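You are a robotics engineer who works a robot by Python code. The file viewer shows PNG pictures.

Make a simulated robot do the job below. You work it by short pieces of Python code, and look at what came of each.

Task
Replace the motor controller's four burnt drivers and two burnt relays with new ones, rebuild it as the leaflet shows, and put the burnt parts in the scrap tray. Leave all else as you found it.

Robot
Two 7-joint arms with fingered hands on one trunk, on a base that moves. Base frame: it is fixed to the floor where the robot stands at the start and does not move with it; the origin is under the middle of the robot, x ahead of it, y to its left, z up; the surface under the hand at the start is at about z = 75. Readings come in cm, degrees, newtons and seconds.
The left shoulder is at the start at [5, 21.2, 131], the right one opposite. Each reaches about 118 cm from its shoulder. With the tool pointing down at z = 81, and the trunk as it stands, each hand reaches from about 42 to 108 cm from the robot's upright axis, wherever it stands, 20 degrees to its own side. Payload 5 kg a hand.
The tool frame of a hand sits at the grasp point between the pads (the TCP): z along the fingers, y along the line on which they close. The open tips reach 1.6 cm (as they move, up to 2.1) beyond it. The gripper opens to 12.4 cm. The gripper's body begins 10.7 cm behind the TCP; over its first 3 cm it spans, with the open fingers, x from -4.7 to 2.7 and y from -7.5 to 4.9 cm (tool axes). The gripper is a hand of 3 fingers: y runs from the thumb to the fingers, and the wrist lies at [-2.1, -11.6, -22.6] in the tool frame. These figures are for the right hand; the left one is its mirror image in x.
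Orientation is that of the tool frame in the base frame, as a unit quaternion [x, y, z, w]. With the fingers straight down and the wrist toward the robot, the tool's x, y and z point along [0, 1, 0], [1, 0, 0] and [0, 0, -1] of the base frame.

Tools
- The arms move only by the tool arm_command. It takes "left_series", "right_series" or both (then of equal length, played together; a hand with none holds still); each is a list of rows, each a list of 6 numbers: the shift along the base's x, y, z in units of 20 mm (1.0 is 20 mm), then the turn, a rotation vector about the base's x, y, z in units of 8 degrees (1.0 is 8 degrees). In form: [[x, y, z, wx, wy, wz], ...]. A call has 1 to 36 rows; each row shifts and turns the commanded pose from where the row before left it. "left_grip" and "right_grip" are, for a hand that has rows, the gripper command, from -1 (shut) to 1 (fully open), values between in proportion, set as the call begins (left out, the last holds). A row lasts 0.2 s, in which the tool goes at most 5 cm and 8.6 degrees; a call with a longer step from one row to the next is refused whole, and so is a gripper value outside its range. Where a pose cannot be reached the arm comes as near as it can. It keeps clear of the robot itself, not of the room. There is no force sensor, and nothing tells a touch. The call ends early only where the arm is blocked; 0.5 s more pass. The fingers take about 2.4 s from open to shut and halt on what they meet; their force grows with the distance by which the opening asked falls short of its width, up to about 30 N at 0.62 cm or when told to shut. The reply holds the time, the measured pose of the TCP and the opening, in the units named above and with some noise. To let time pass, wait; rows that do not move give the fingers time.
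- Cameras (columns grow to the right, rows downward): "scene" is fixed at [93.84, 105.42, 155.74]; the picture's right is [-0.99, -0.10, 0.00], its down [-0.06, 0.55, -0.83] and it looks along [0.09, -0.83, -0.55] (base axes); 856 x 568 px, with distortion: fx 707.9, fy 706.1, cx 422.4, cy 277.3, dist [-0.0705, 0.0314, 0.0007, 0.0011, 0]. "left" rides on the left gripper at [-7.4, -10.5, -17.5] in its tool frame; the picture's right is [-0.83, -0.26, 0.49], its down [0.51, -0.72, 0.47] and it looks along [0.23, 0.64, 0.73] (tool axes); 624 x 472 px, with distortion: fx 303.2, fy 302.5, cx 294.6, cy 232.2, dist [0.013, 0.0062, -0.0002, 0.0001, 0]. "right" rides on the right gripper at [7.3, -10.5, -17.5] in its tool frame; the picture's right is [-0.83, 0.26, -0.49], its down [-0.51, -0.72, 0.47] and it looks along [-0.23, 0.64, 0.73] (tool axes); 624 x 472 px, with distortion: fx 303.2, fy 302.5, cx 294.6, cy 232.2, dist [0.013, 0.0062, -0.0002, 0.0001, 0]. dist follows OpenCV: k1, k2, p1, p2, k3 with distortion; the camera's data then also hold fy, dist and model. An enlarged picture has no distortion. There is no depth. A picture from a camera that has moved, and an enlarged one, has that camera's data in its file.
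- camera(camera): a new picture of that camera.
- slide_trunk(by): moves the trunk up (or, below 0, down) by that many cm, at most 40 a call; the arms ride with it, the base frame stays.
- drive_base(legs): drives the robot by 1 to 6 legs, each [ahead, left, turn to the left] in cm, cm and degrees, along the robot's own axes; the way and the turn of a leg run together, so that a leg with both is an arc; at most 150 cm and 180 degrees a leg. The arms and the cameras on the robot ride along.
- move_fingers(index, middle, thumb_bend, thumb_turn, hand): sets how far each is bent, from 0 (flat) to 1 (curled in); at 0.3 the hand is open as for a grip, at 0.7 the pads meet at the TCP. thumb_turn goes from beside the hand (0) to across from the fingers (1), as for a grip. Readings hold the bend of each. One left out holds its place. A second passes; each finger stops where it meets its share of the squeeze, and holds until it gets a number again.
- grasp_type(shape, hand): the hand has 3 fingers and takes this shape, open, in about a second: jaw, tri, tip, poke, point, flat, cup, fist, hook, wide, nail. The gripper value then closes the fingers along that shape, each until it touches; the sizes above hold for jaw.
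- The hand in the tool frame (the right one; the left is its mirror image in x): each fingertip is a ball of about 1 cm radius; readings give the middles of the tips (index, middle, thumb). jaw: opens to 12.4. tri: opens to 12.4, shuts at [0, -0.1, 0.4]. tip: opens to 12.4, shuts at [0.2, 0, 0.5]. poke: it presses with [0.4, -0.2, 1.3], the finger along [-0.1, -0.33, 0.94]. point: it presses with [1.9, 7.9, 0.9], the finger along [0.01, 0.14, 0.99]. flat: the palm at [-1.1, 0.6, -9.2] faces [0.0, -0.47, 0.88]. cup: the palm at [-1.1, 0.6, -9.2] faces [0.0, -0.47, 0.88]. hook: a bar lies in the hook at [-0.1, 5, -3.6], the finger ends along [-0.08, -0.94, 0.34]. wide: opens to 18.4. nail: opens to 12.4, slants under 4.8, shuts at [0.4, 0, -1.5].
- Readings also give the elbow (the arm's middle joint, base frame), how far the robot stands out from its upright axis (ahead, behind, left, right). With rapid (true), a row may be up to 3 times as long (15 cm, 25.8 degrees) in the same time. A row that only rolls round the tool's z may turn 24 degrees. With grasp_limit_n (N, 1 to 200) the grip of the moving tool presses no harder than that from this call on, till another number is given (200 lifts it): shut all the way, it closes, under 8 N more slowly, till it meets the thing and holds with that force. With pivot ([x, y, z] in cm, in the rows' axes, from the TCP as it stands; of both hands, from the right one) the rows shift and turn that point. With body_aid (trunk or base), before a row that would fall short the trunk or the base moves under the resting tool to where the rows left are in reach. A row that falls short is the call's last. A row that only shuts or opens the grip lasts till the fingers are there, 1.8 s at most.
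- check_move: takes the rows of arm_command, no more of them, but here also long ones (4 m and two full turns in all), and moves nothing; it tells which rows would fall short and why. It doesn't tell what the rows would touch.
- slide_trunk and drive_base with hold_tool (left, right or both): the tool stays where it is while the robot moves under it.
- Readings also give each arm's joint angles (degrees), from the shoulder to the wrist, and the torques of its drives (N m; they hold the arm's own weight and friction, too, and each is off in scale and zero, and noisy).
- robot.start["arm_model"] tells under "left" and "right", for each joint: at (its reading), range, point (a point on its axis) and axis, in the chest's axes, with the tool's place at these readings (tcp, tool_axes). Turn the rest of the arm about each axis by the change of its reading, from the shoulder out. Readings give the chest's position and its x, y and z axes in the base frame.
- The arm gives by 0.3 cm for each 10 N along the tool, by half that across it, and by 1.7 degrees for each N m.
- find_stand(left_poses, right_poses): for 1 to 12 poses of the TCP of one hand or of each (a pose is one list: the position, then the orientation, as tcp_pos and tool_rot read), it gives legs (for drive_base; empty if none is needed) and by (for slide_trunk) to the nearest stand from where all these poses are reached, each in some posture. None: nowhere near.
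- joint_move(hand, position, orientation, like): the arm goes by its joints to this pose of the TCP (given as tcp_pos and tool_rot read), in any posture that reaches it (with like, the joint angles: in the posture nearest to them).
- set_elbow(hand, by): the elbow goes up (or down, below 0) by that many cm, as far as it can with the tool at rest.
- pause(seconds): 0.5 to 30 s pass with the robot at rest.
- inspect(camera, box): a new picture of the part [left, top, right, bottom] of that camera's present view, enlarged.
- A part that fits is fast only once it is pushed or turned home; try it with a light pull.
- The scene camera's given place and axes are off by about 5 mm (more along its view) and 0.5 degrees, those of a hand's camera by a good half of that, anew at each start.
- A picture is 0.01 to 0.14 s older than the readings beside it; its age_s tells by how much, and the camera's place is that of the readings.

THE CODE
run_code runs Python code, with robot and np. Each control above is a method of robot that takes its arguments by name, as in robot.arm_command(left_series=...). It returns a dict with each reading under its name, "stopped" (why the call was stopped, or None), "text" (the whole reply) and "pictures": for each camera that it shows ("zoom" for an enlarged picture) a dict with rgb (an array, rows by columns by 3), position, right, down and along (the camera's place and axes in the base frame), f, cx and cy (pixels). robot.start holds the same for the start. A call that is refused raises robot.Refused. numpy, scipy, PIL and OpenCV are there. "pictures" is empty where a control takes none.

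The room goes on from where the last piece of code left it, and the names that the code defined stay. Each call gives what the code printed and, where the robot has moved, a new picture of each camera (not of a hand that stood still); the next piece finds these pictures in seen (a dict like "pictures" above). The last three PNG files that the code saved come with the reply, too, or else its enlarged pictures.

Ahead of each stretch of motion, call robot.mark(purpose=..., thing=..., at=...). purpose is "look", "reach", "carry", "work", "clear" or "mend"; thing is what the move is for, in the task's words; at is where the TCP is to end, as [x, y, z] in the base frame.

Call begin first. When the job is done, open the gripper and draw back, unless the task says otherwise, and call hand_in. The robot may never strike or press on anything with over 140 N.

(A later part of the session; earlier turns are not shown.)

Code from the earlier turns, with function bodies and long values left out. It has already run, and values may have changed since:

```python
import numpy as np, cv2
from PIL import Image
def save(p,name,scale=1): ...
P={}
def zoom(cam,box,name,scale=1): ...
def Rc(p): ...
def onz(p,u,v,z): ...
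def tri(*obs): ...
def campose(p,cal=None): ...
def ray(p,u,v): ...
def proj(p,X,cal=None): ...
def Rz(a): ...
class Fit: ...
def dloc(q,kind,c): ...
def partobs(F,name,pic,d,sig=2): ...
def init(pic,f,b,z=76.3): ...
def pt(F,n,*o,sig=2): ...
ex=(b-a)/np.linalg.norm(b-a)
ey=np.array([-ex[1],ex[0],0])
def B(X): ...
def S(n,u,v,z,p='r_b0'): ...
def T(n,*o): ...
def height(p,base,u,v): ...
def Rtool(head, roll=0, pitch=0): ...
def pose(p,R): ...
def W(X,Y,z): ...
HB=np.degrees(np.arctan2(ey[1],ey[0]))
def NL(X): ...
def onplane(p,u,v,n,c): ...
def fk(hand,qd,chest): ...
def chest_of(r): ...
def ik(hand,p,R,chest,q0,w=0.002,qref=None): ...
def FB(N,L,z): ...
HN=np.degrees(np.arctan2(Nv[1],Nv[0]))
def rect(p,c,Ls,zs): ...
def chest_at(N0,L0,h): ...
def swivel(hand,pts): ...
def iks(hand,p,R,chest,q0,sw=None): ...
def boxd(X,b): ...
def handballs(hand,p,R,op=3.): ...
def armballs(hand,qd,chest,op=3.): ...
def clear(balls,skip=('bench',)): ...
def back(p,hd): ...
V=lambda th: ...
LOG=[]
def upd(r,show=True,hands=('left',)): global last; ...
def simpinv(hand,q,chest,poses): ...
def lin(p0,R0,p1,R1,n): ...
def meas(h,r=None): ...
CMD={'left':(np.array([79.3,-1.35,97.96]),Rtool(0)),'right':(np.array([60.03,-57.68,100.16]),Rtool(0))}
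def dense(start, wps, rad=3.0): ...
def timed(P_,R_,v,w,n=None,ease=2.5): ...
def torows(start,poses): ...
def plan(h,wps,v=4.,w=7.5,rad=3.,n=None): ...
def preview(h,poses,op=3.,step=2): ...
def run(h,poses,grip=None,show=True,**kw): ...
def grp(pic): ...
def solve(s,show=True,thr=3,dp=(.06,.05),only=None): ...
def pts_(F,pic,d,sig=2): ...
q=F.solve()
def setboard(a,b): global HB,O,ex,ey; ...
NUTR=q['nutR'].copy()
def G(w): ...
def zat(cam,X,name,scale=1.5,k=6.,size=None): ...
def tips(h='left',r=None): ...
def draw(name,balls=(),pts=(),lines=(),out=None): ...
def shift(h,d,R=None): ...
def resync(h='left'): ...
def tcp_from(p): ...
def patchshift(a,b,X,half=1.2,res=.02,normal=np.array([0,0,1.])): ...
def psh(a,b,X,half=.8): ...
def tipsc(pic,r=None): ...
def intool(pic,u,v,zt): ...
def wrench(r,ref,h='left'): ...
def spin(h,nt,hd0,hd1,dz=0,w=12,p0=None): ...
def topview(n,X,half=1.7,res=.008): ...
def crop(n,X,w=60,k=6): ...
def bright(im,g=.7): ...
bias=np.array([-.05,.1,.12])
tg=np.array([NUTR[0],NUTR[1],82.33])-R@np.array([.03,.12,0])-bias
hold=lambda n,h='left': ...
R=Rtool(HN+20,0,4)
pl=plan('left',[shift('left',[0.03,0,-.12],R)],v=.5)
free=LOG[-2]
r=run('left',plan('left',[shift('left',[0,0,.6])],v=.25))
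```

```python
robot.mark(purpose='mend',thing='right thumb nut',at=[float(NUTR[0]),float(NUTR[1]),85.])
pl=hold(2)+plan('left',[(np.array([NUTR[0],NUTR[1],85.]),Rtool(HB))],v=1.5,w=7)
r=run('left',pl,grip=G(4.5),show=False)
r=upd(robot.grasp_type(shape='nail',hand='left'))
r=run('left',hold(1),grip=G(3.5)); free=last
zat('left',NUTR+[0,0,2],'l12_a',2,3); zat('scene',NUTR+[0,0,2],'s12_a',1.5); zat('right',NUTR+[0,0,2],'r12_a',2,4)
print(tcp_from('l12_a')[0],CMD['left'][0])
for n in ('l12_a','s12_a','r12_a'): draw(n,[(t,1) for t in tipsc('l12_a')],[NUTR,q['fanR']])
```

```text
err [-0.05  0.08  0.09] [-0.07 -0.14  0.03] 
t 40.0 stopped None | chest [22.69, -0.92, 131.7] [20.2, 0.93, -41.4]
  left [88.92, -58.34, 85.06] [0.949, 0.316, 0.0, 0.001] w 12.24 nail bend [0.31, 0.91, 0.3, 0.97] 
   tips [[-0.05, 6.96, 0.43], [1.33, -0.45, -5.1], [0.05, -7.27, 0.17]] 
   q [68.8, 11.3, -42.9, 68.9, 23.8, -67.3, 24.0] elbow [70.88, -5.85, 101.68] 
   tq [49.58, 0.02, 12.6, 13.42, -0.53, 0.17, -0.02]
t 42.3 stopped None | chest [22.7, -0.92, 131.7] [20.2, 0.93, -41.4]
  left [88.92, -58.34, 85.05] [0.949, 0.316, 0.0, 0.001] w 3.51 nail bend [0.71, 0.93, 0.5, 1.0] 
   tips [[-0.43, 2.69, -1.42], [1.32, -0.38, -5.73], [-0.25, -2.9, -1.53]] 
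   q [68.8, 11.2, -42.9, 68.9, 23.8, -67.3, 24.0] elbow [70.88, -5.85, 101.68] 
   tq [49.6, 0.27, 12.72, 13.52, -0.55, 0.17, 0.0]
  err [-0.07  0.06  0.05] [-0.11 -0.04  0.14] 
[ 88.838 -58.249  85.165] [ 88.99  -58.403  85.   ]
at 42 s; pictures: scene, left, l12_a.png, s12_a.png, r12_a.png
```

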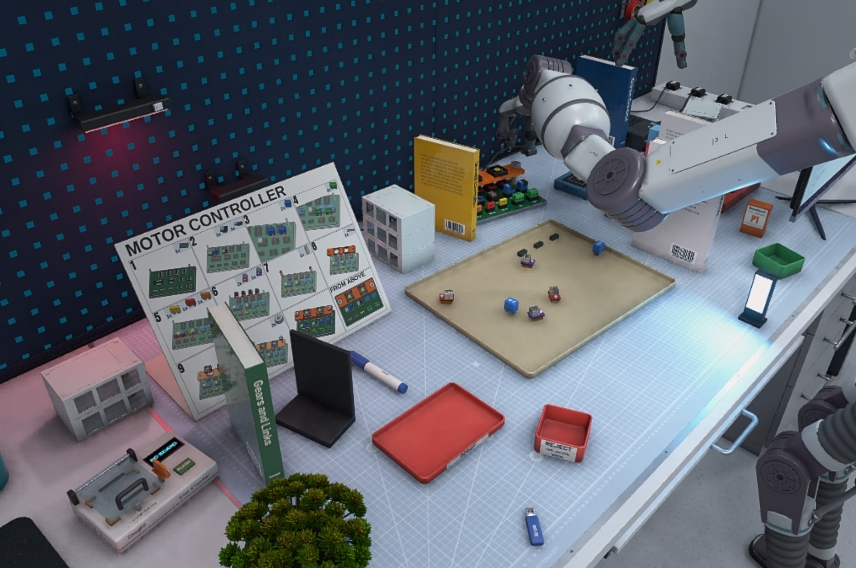

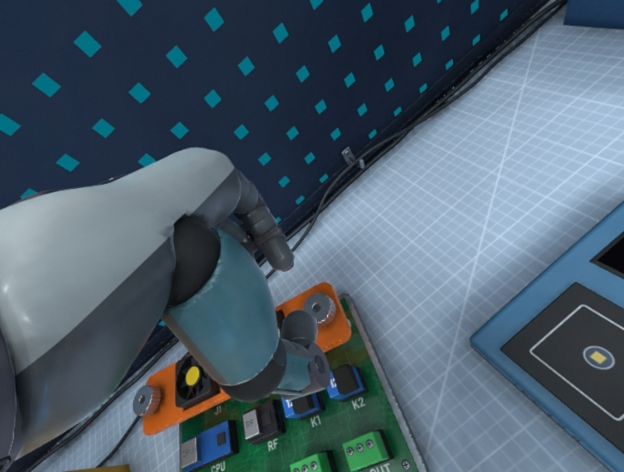

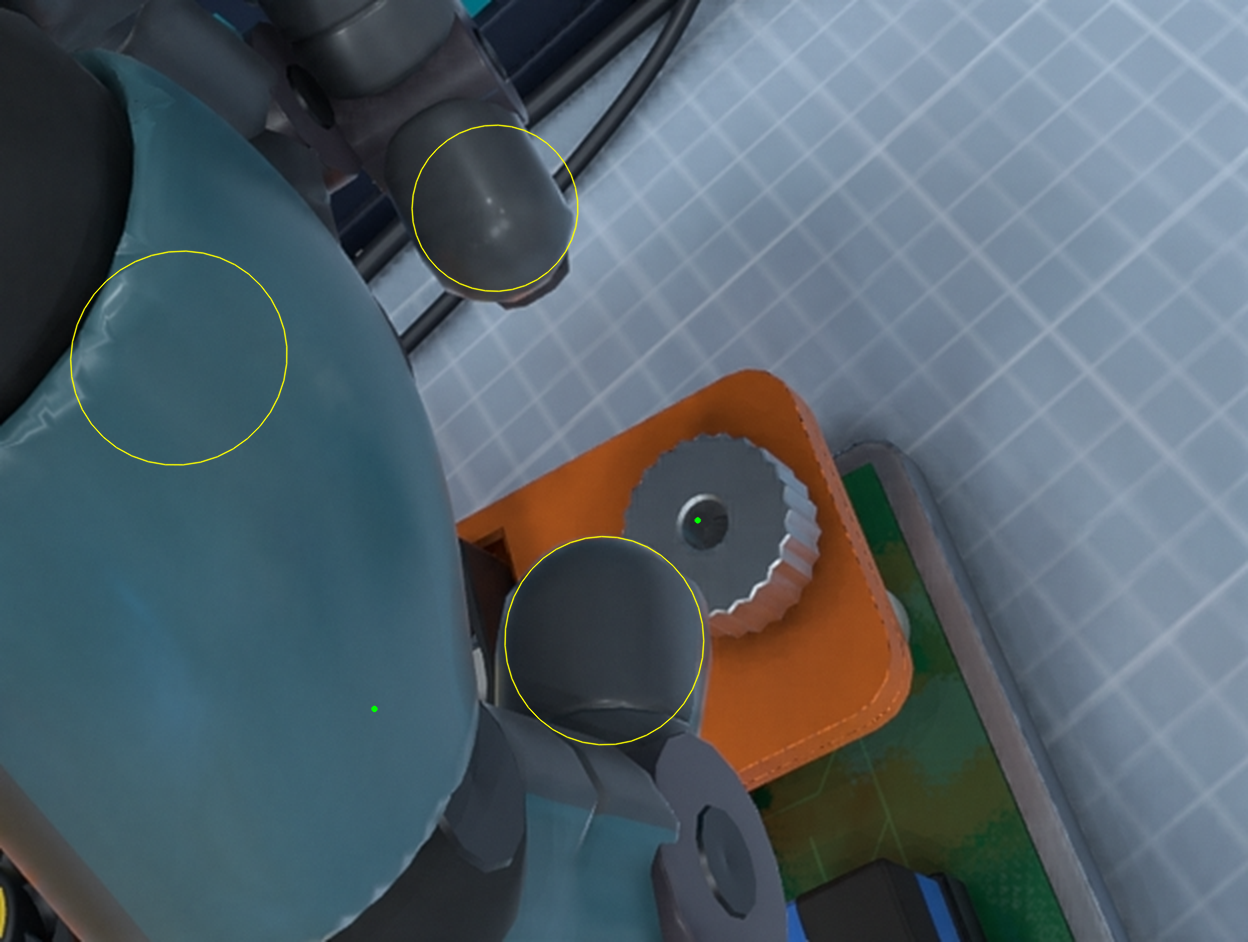

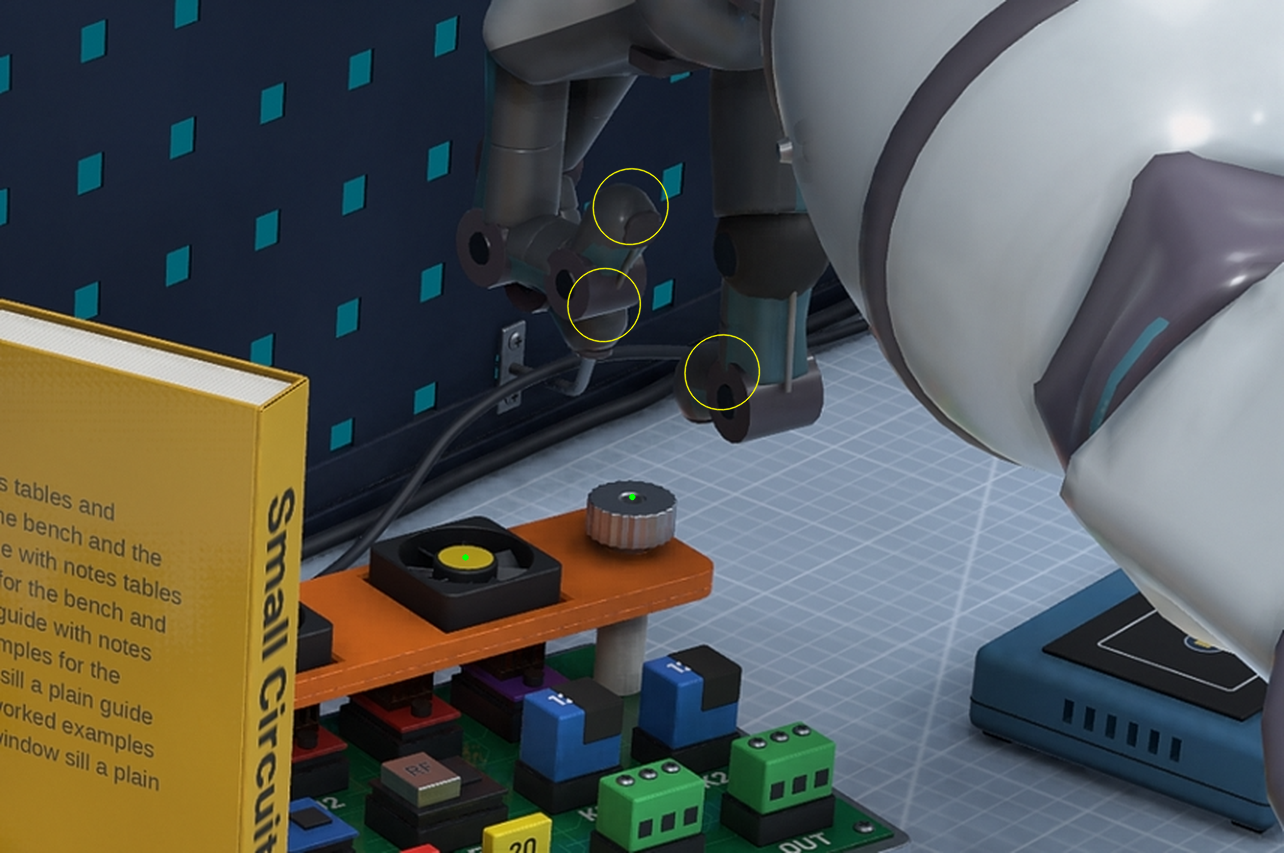

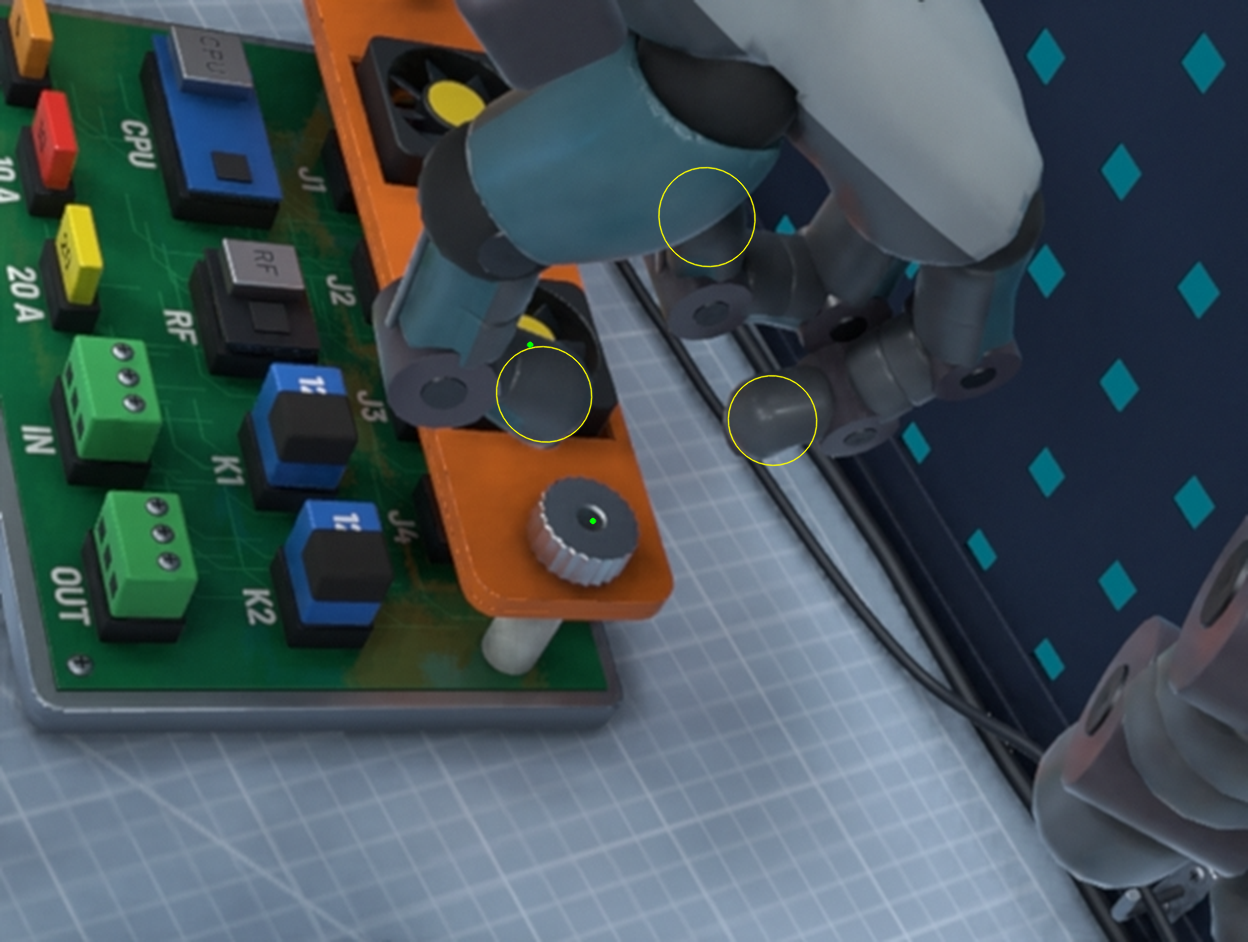

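```python
R=Rtool(HB); bias=tcp_from('l12_a')[0]-CMD['left'][0]; print(bias)
nut=onz('l12_a',703,521,81.88); print(nut)
tg=np.array([nut[0],nut[1],80.25])-R@np.array([-.35,-.1,0])-bias
robot.mark(purpose='mend',thing='right thumb nut',at=[float(x) for x in tg])
r=run('left',plan('left',[(tg,R)],v=1.3),grip=G(3.1)); print(wrench(r,free))
zat('left',NUTR,'l13_a',2,4); zat('scene',NUTR,'s13_a',1.5); zat('right',NUTR,'r13_a',2,6)
print(tcp_from('l13_a')[0],CMD['left'][0])
for n in ('l13_a','s13_a','r13_a'): draw(n,[(t,1) for t in tipsc('l13_a')[[0,2]]],[NUTR,q['fanR']])
```

```text
[-0.152  0.155  0.165]
[ 88.9   -58.402  81.88 ]
t 44.0 stopped None | chest [22.68, -0.88, 131.71] [20.21, 0.93, -41.4]
  left [89.3, -58.34, 80.32] [0.949, 0.316, -0.001, 0.002] w 3.16 nail bend [0.71, 0.93, 0.5, 1.0] 
   tips [[-0.43, 2.69, -1.42], [1.32, -0.38, -5.73], [-0.29, -2.6, -1.6]] 
   q [67.3, 10.1, -43.1, 64.1, 22.8, -62.0, 23.0] elbow [69.4, -6.04, 100.58] 
   tq [46.95, 0.06, 11.22, 13.36, -0.21, -0.15, 0.02]
  err [-0.09  0.09  0.23] [-0.25  0.04  0.14] 
(array([-1.61 ,  0.328, -1.99 ]), array([-0.215,  0.525, -0.416,  0.429, -0.041,  0.049,  0.02 ]))
[ 89.282 -58.269  80.283] [ 89.393 -58.428  80.085]
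at 44 s; pictures: scene, left, l13_a.png, s13_a.png, r13_a.png
```

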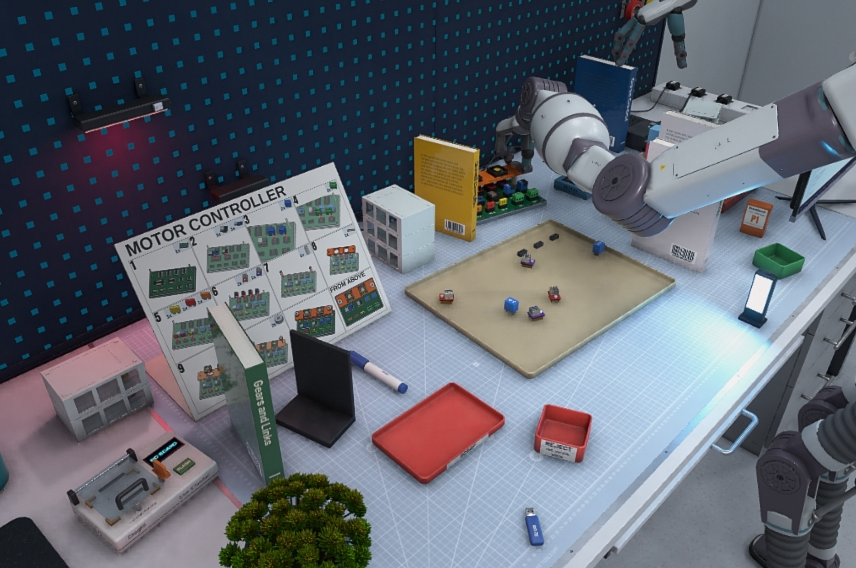

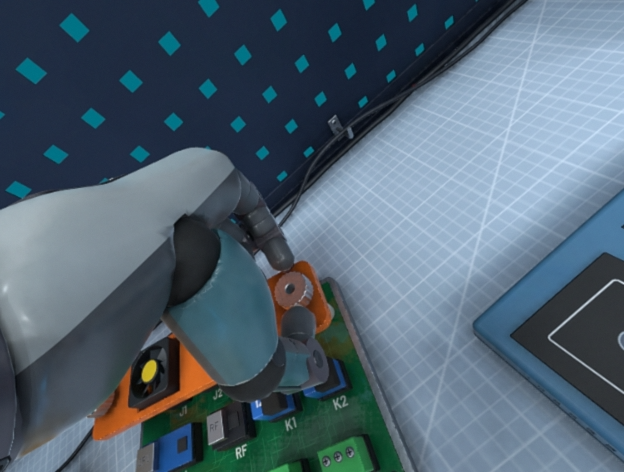

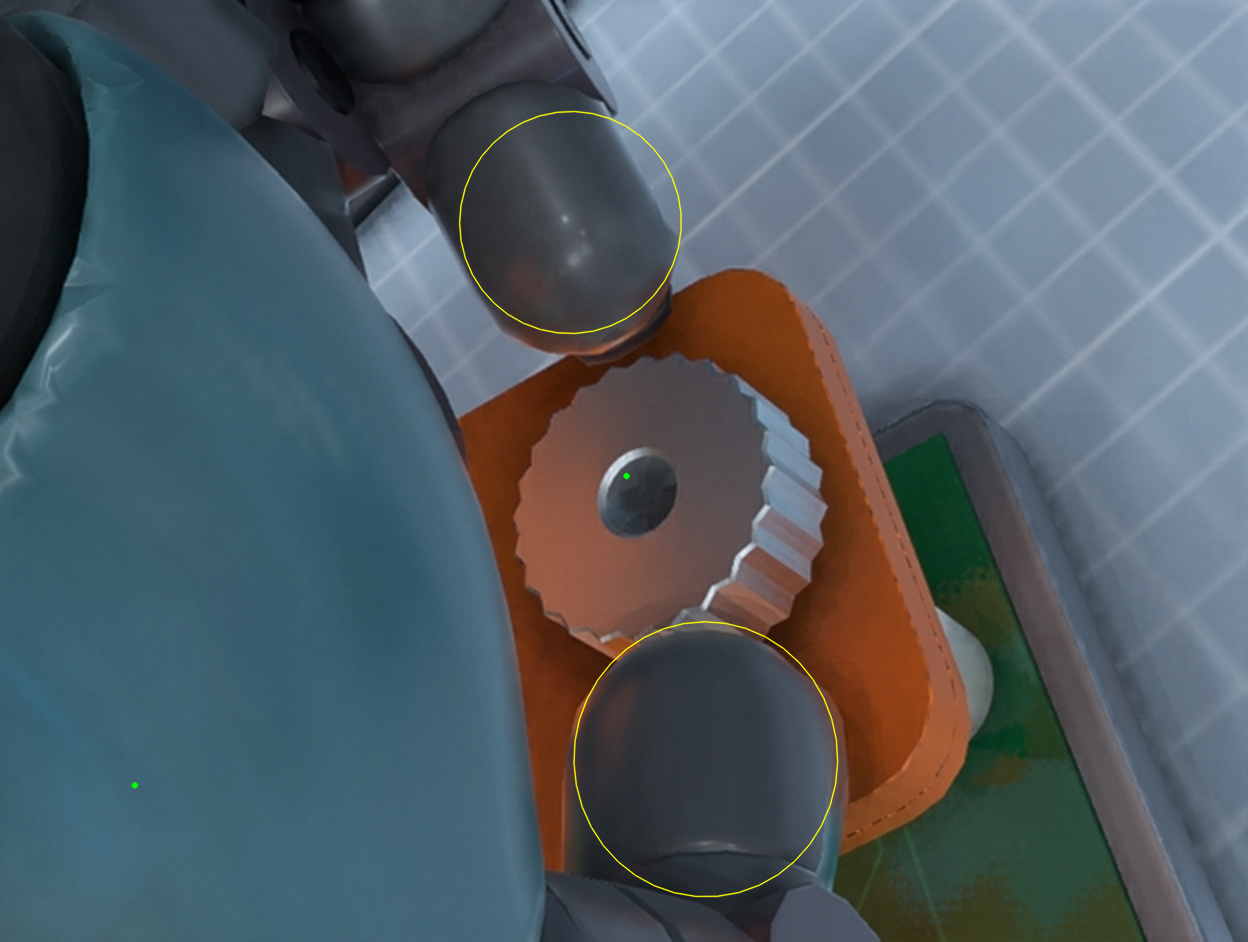

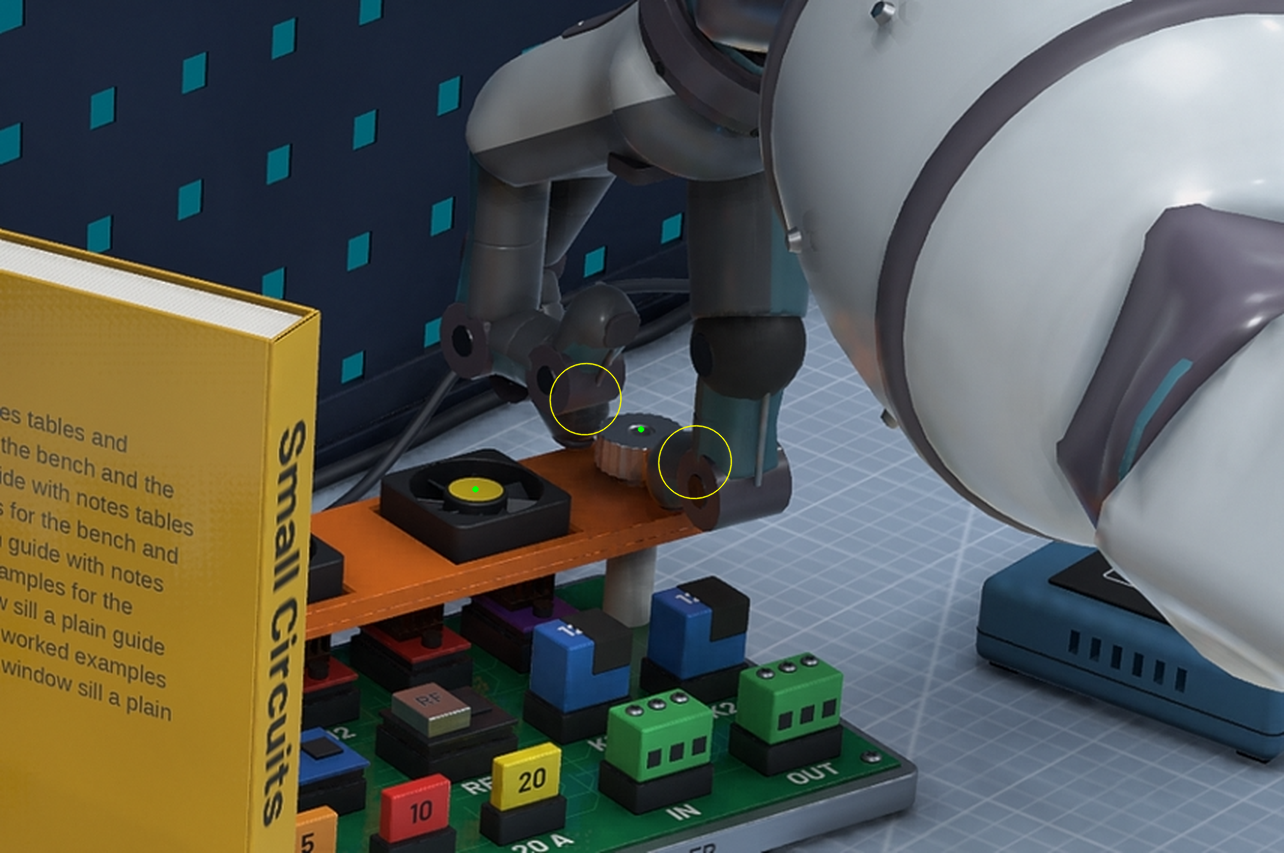

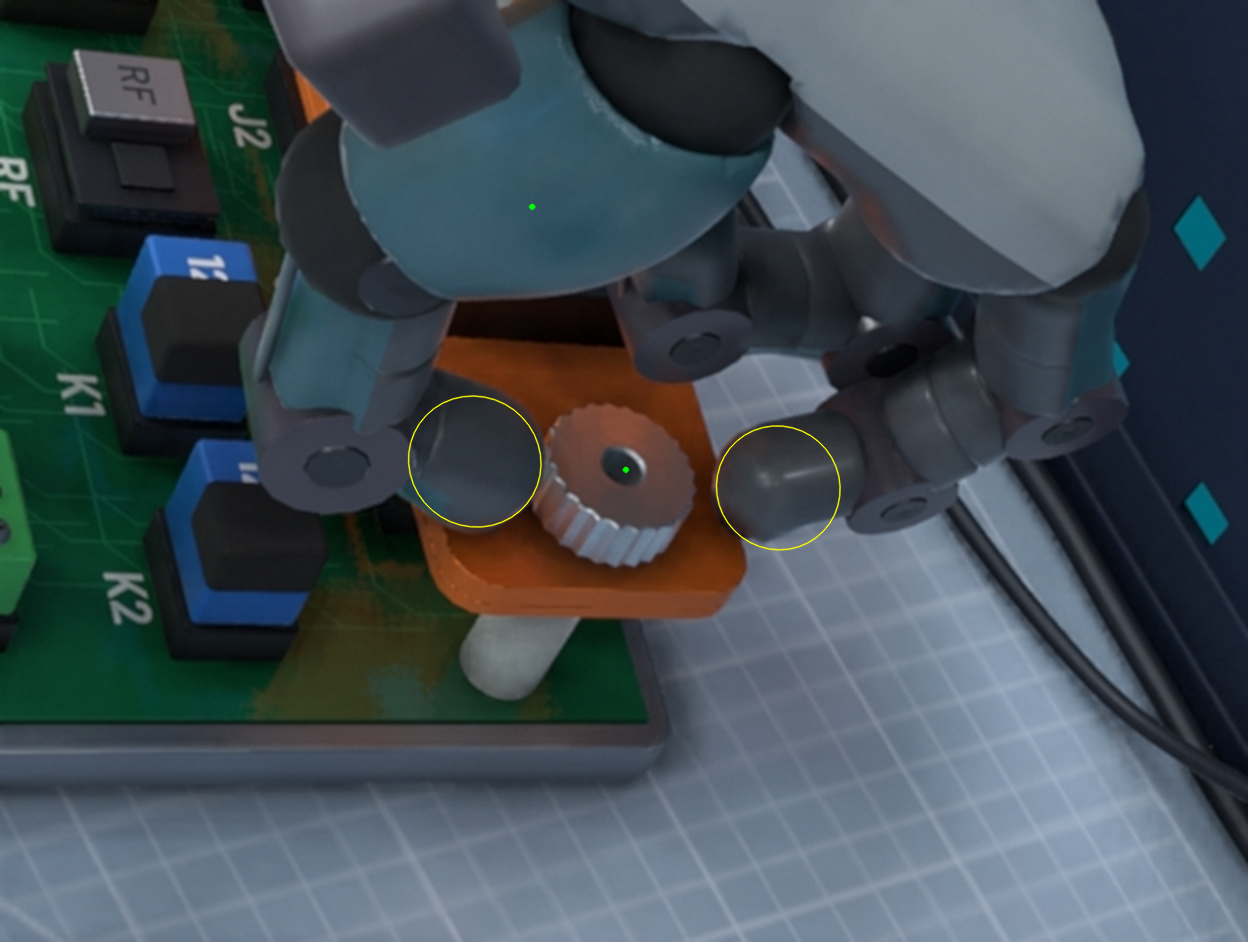

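```python
robot.mark(purpose='work',thing='right thumb nut',at=[89.3,-58.3,81.])
r=run('left',hold(1),grip=-1,grasp_limit_n=12); print(wrench(r,free))
zat('right',NUTR,'r14_a',1.5,6); print(tcp_from(robot.camera(camera='left')['pictures']['left'])[0])
r=run('left',plan('left',[shift('left',[0,0,.55])],v=.25)); print(wrench(r,free))
zat('left',NUTR,'l15_a',1.5,4); zat('scene',NUTR,'s15_a',1.5); zat('right',NUTR,'r15_a',1.5,6)
print(tcp_from('l15_a')[0],CMD['left'][0],psh('s2_a','s15_a',q['scOUT']))
for n in ('l15_a','s15_a','r15_a'): draw(n,[],[NUTR,q['fanR']])
```

```text
t 45.3 stopped None | chest [22.68, -0.89, 131.71] [20.21, 0.92, -41.4]
  left [89.33, -58.33, 80.37] [0.949, 0.316, -0.002, 0.001] w 1.38 nail bend [0.74, 0.93, 0.5, 1.0] 
   tips [[-0.6, 1.42, -1.35], [1.34, -0.47, -5.58], [-0.14, -2.15, -1.58]] 
   q [67.3, 10.1, -43.0, 64.1, 23.0, -62.1, 22.9] elbow [69.25, -6.02, 100.51] 
   tq [44.91, -1.29, 9.85, 12.71, -0.01, -0.25, -0.05]
  err [-0.06  0.1   0.28] [-0.18  0.18  0.14] 
(array([-2.379, -0.835, -4.668]), array([-0.047,  0.125, -0.742,  0.49 , -0.145,  0.032, -0.08 ]))
[ 89.322 -58.358  80.267]
t 46.4 stopped None | chest [22.92, -1.07, 131.55] [20.2, 0.92, -41.4]
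  left [89.4, -58.39, 80.43] [0.949, 0.316, -0.001, -0.001] w 0.97 nail bend [0.74, 1.0, 0.5, 1.0] 
   tips [[-0.6, 1.3, -1.38], [1.25, -0.32, -6.94], [-0.32, -1.82, -1.6]] 
   q [67.3, 10.2, -43.1, 64.5, 22.7, -62.4, 23.1] elbow [69.58, -6.05, 100.52] 
   tq [53.9, -0.35, 13.54, 15.73, -0.65, 0.64, 0.0]
  err [ 0.01  0.04 -0.21] [0.07 0.14 0.14] 
(array([-0.252,  0.308,  4.82 ]), array([ 0.354,  0.039, -0.544,  0.051, -0.039,  0.003, -0.056]))
[ 89.25  -58.35   80.345] [ 89.393 -58.428  80.635] (array([ 0.017, -0.028], dtype=float32), 0.98)
at 46 s; pictures: scene, left, l15_a.png, s15_a.png, r15_a.png
```

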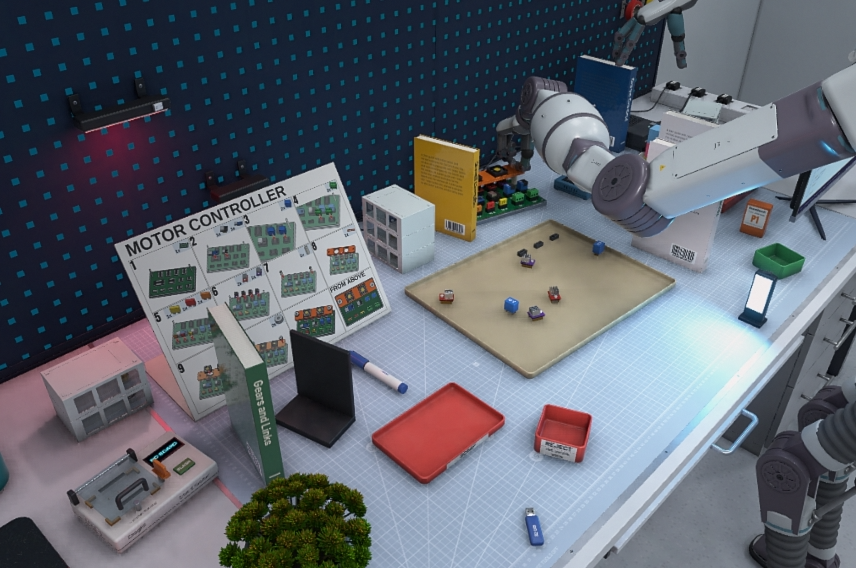

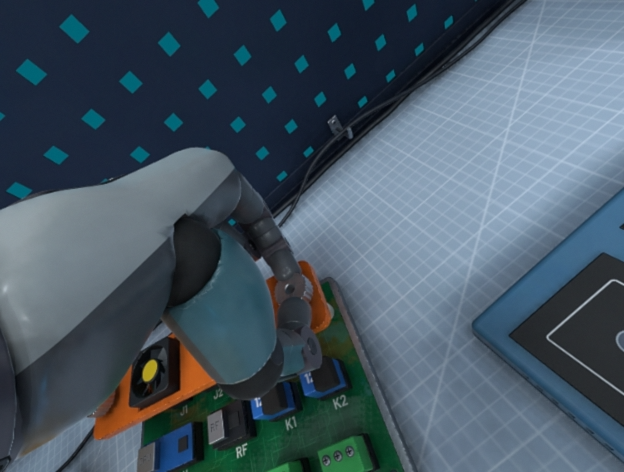

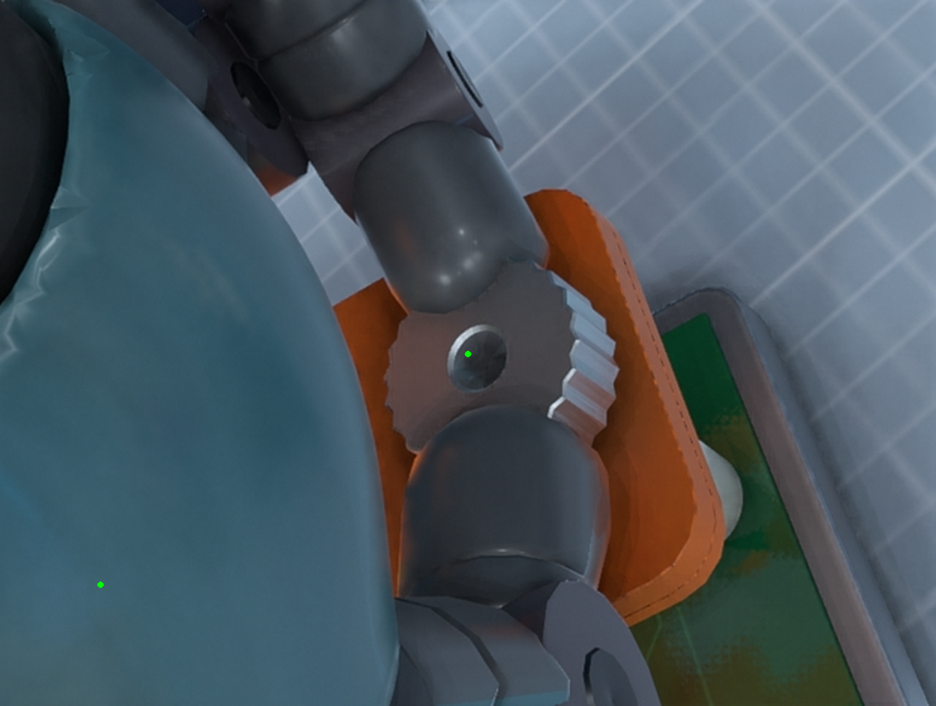

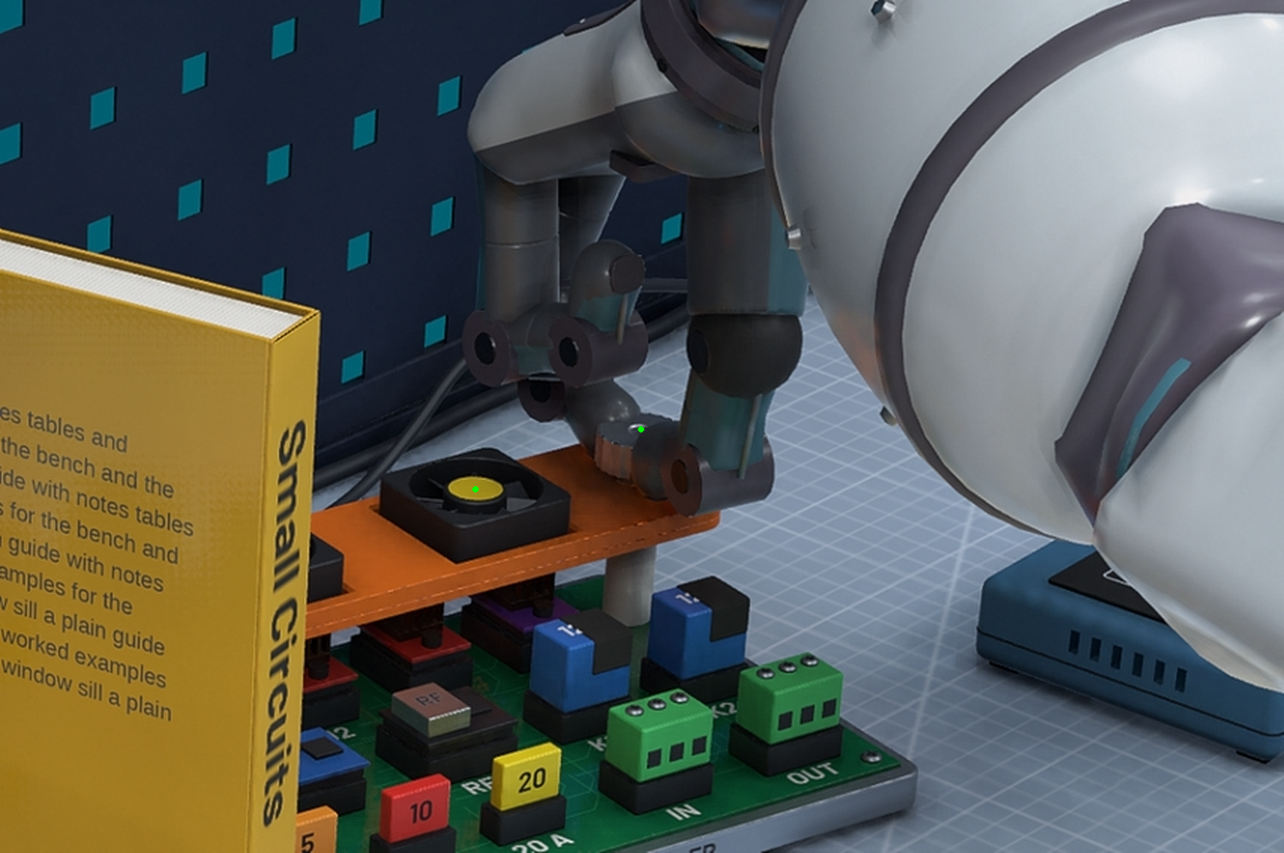

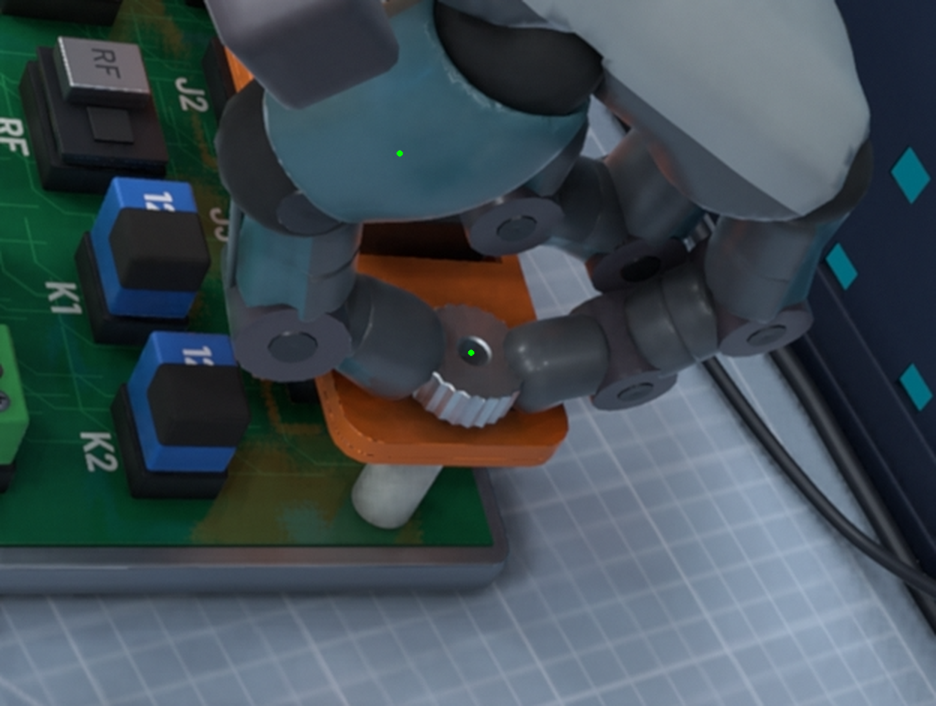

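```python
r=run('left',plan('left',[shift('left',[0,0,.4])],v=.25)); print(wrench(r,free))
zat('left',NUTR,'l16_a',1.5,4); zat('scene',NUTR,'s16_a',1.5); zat('right',NUTR,'r16_a',1.5,6)
print(tcp_from('l16_a')[0],CMD['left'][0],psh('s2_a','s16_a',q['scOUT']))
for n in ('l16_a','s16_a','r16_a'): draw(n,[],[NUTR,q['fanR']])
```

```text
t 47.2 stopped None | chest [22.89, -1.15, 131.53] [20.2, 0.93, -41.4]
  left [89.3, -58.41, 80.59] [0.949, 0.316, -0.001, -0.001] w 0.89 nail bend [0.74, 1.0, 0.5, 1.0] 
   tips [[-0.53, 1.37, -1.39], [1.34, -0.28, -7.04], [-0.32, -1.82, -1.6]] 
   q [67.3, 10.3, -43.0, 64.8, 22.7, -62.8, 23.1] elbow [69.87, -5.91, 100.4] 
   tq [59.19, 0.01, 15.5, 17.71, -1.13, 1.07, 0.02]
  err [-0.09  0.02 -0.45] [0.07 0.14 0.14] 
(array([ 0.801,  1.319, 10.643]), array([ 0.585, -0.24 , -0.662, -0.064, -0.089, -0.042, -0.045]))
[ 89.372 -58.207  80.657] [ 89.393 -58.428  81.035] (array([ 0.017, -0.029], dtype=float32), 0.98)
at 47 s; pictures: scene, l16_a.png, s16_a.png, r16_a.png
```

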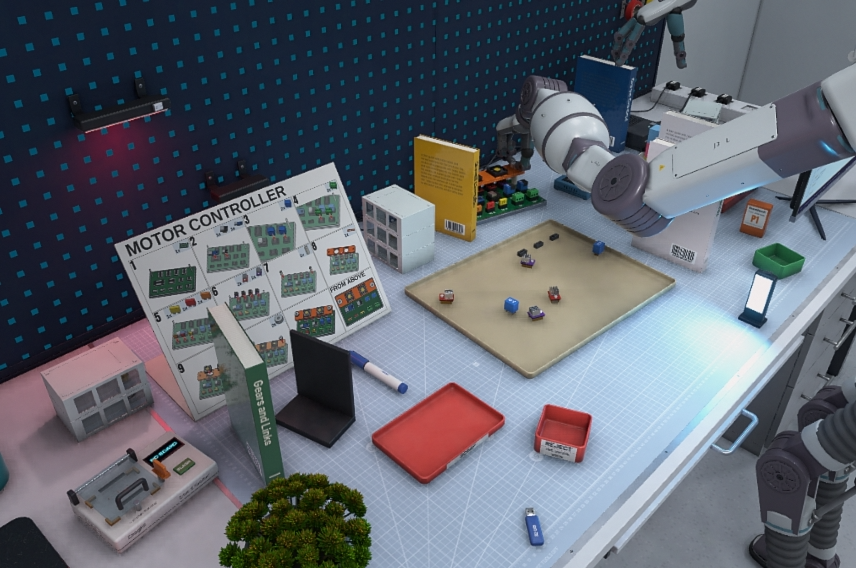

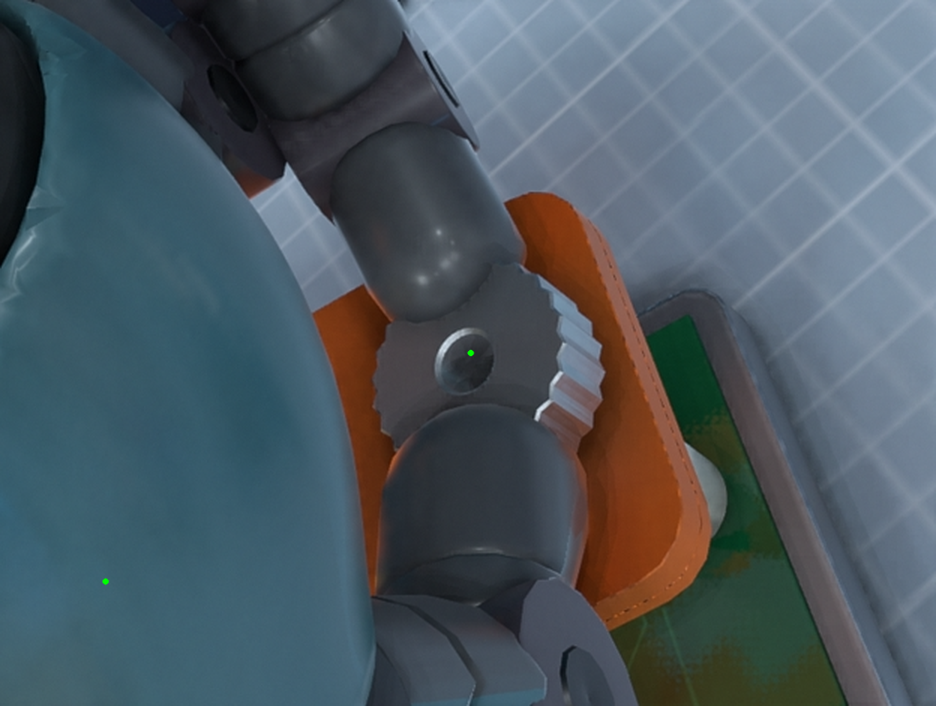

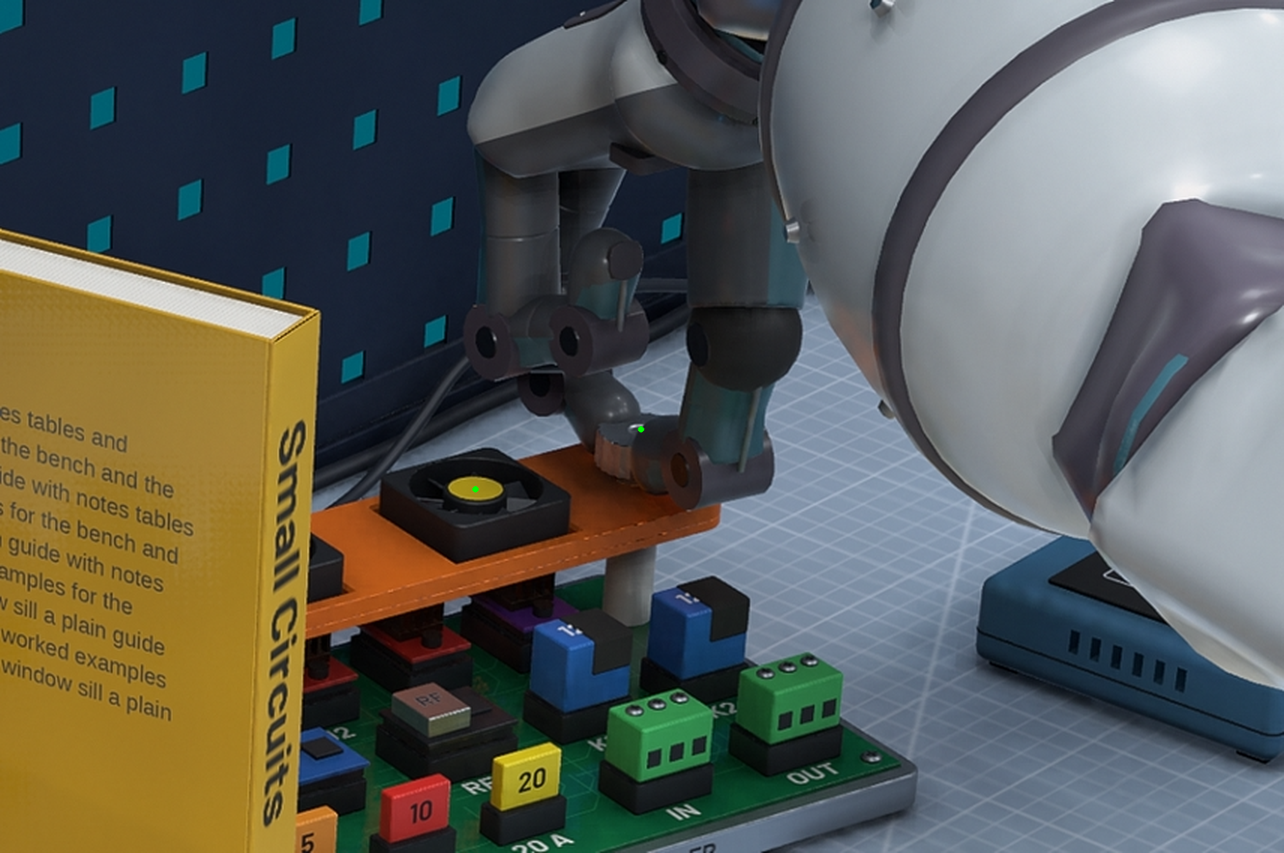

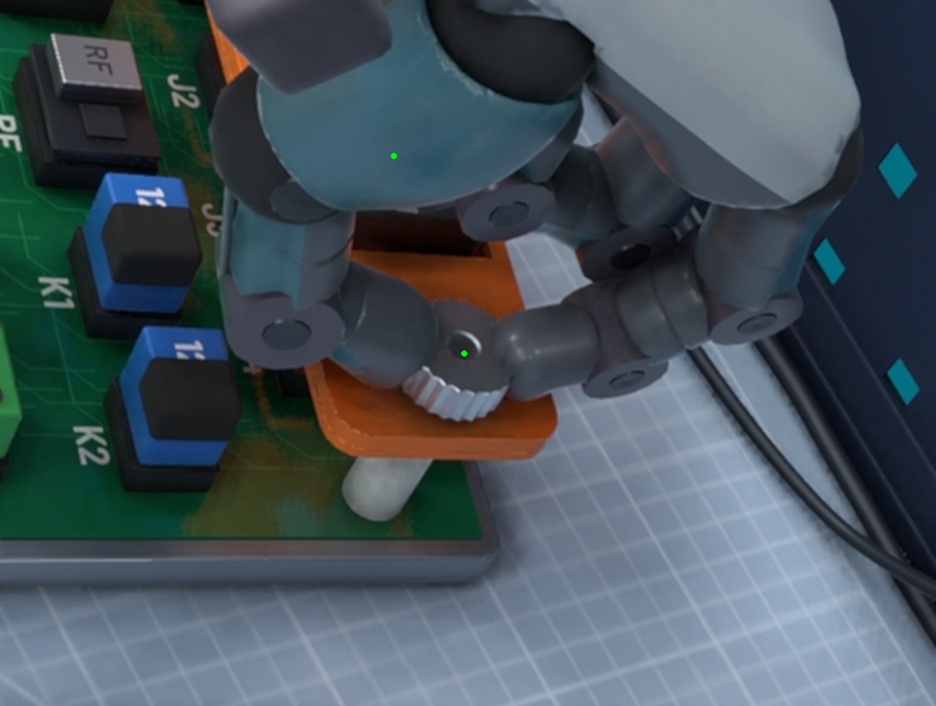

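```python
nt=np.array([-.42,-.25,0])
pl=plan('left',[shift('left',[0,0,-.55])],v=.4); pl+=spin('left',nt,HB,HB+22.5,0,w=5,p0=pl[-1][0])
r=run('left',pl); print(wrench(r,free))
zat('left',NUTR,'l17_a',1.5,4); zat('scene',NUTR,'s17_a',1.5); zat('right',NUTR,'r17_a',1.5,6)
print(tcp_from('l17_a')[0],CMD['left'][0],psh('s2_a','s17_a',q['scOUT']))
Image.fromarray(bright(np.hstack([topview(n,NUTR) for n in ('l13_a','l16_a','l17_a')]))).save('a.png')
Image.fromarray(bright(np.vstack([np.hstack([crop(n,NUTR-[0,0,.5],40) for n in ('s12_a','s16_a','s17_a')]),np.hstack([crop(n,NUTR-[0,0,.5],60,4) for n in ('r13_a','r16_a','r17_a')])]))).save('b.png')
```

```text
t 49.3 stopped None | chest [22.91, -1.01, 131.51] [20.2, 0.93, -41.3]
  left [89.49, -58.12, 80.55] [0.87, 0.493, -0.005, 0.002] w 0.98 nail bend [0.74, 1.0, 0.5, 1.0] 
   tips [[-0.63, 1.11, -1.5], [1.34, -0.28, -7.04], [-0.08, -1.92, -1.62]] 
   q [66.5, 6.8, -42.1, 64.9, 7.4, -71.7, 47.0] elbow [67.28, -7.78, 99.64] 
   tq [50.19, -4.23, 10.34, 16.22, -0.1, 0.42, -0.03]
  err [0.15 0.13 0.06] [-0.48  0.39 -0.11] 
(array([-4.362, -0.641,  2.439]), array([-0.071, -0.5  , -1.646,  0.462, -0.43 ,  0.011, -0.124]))
[ 89.483 -58.05   80.561] [ 89.336 -58.246  80.485] (array([ 0.017, -0.026], dtype=float32), 0.97)
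at 49 s; pictures: scene, left, r17_a.png, a.png, b.png
```

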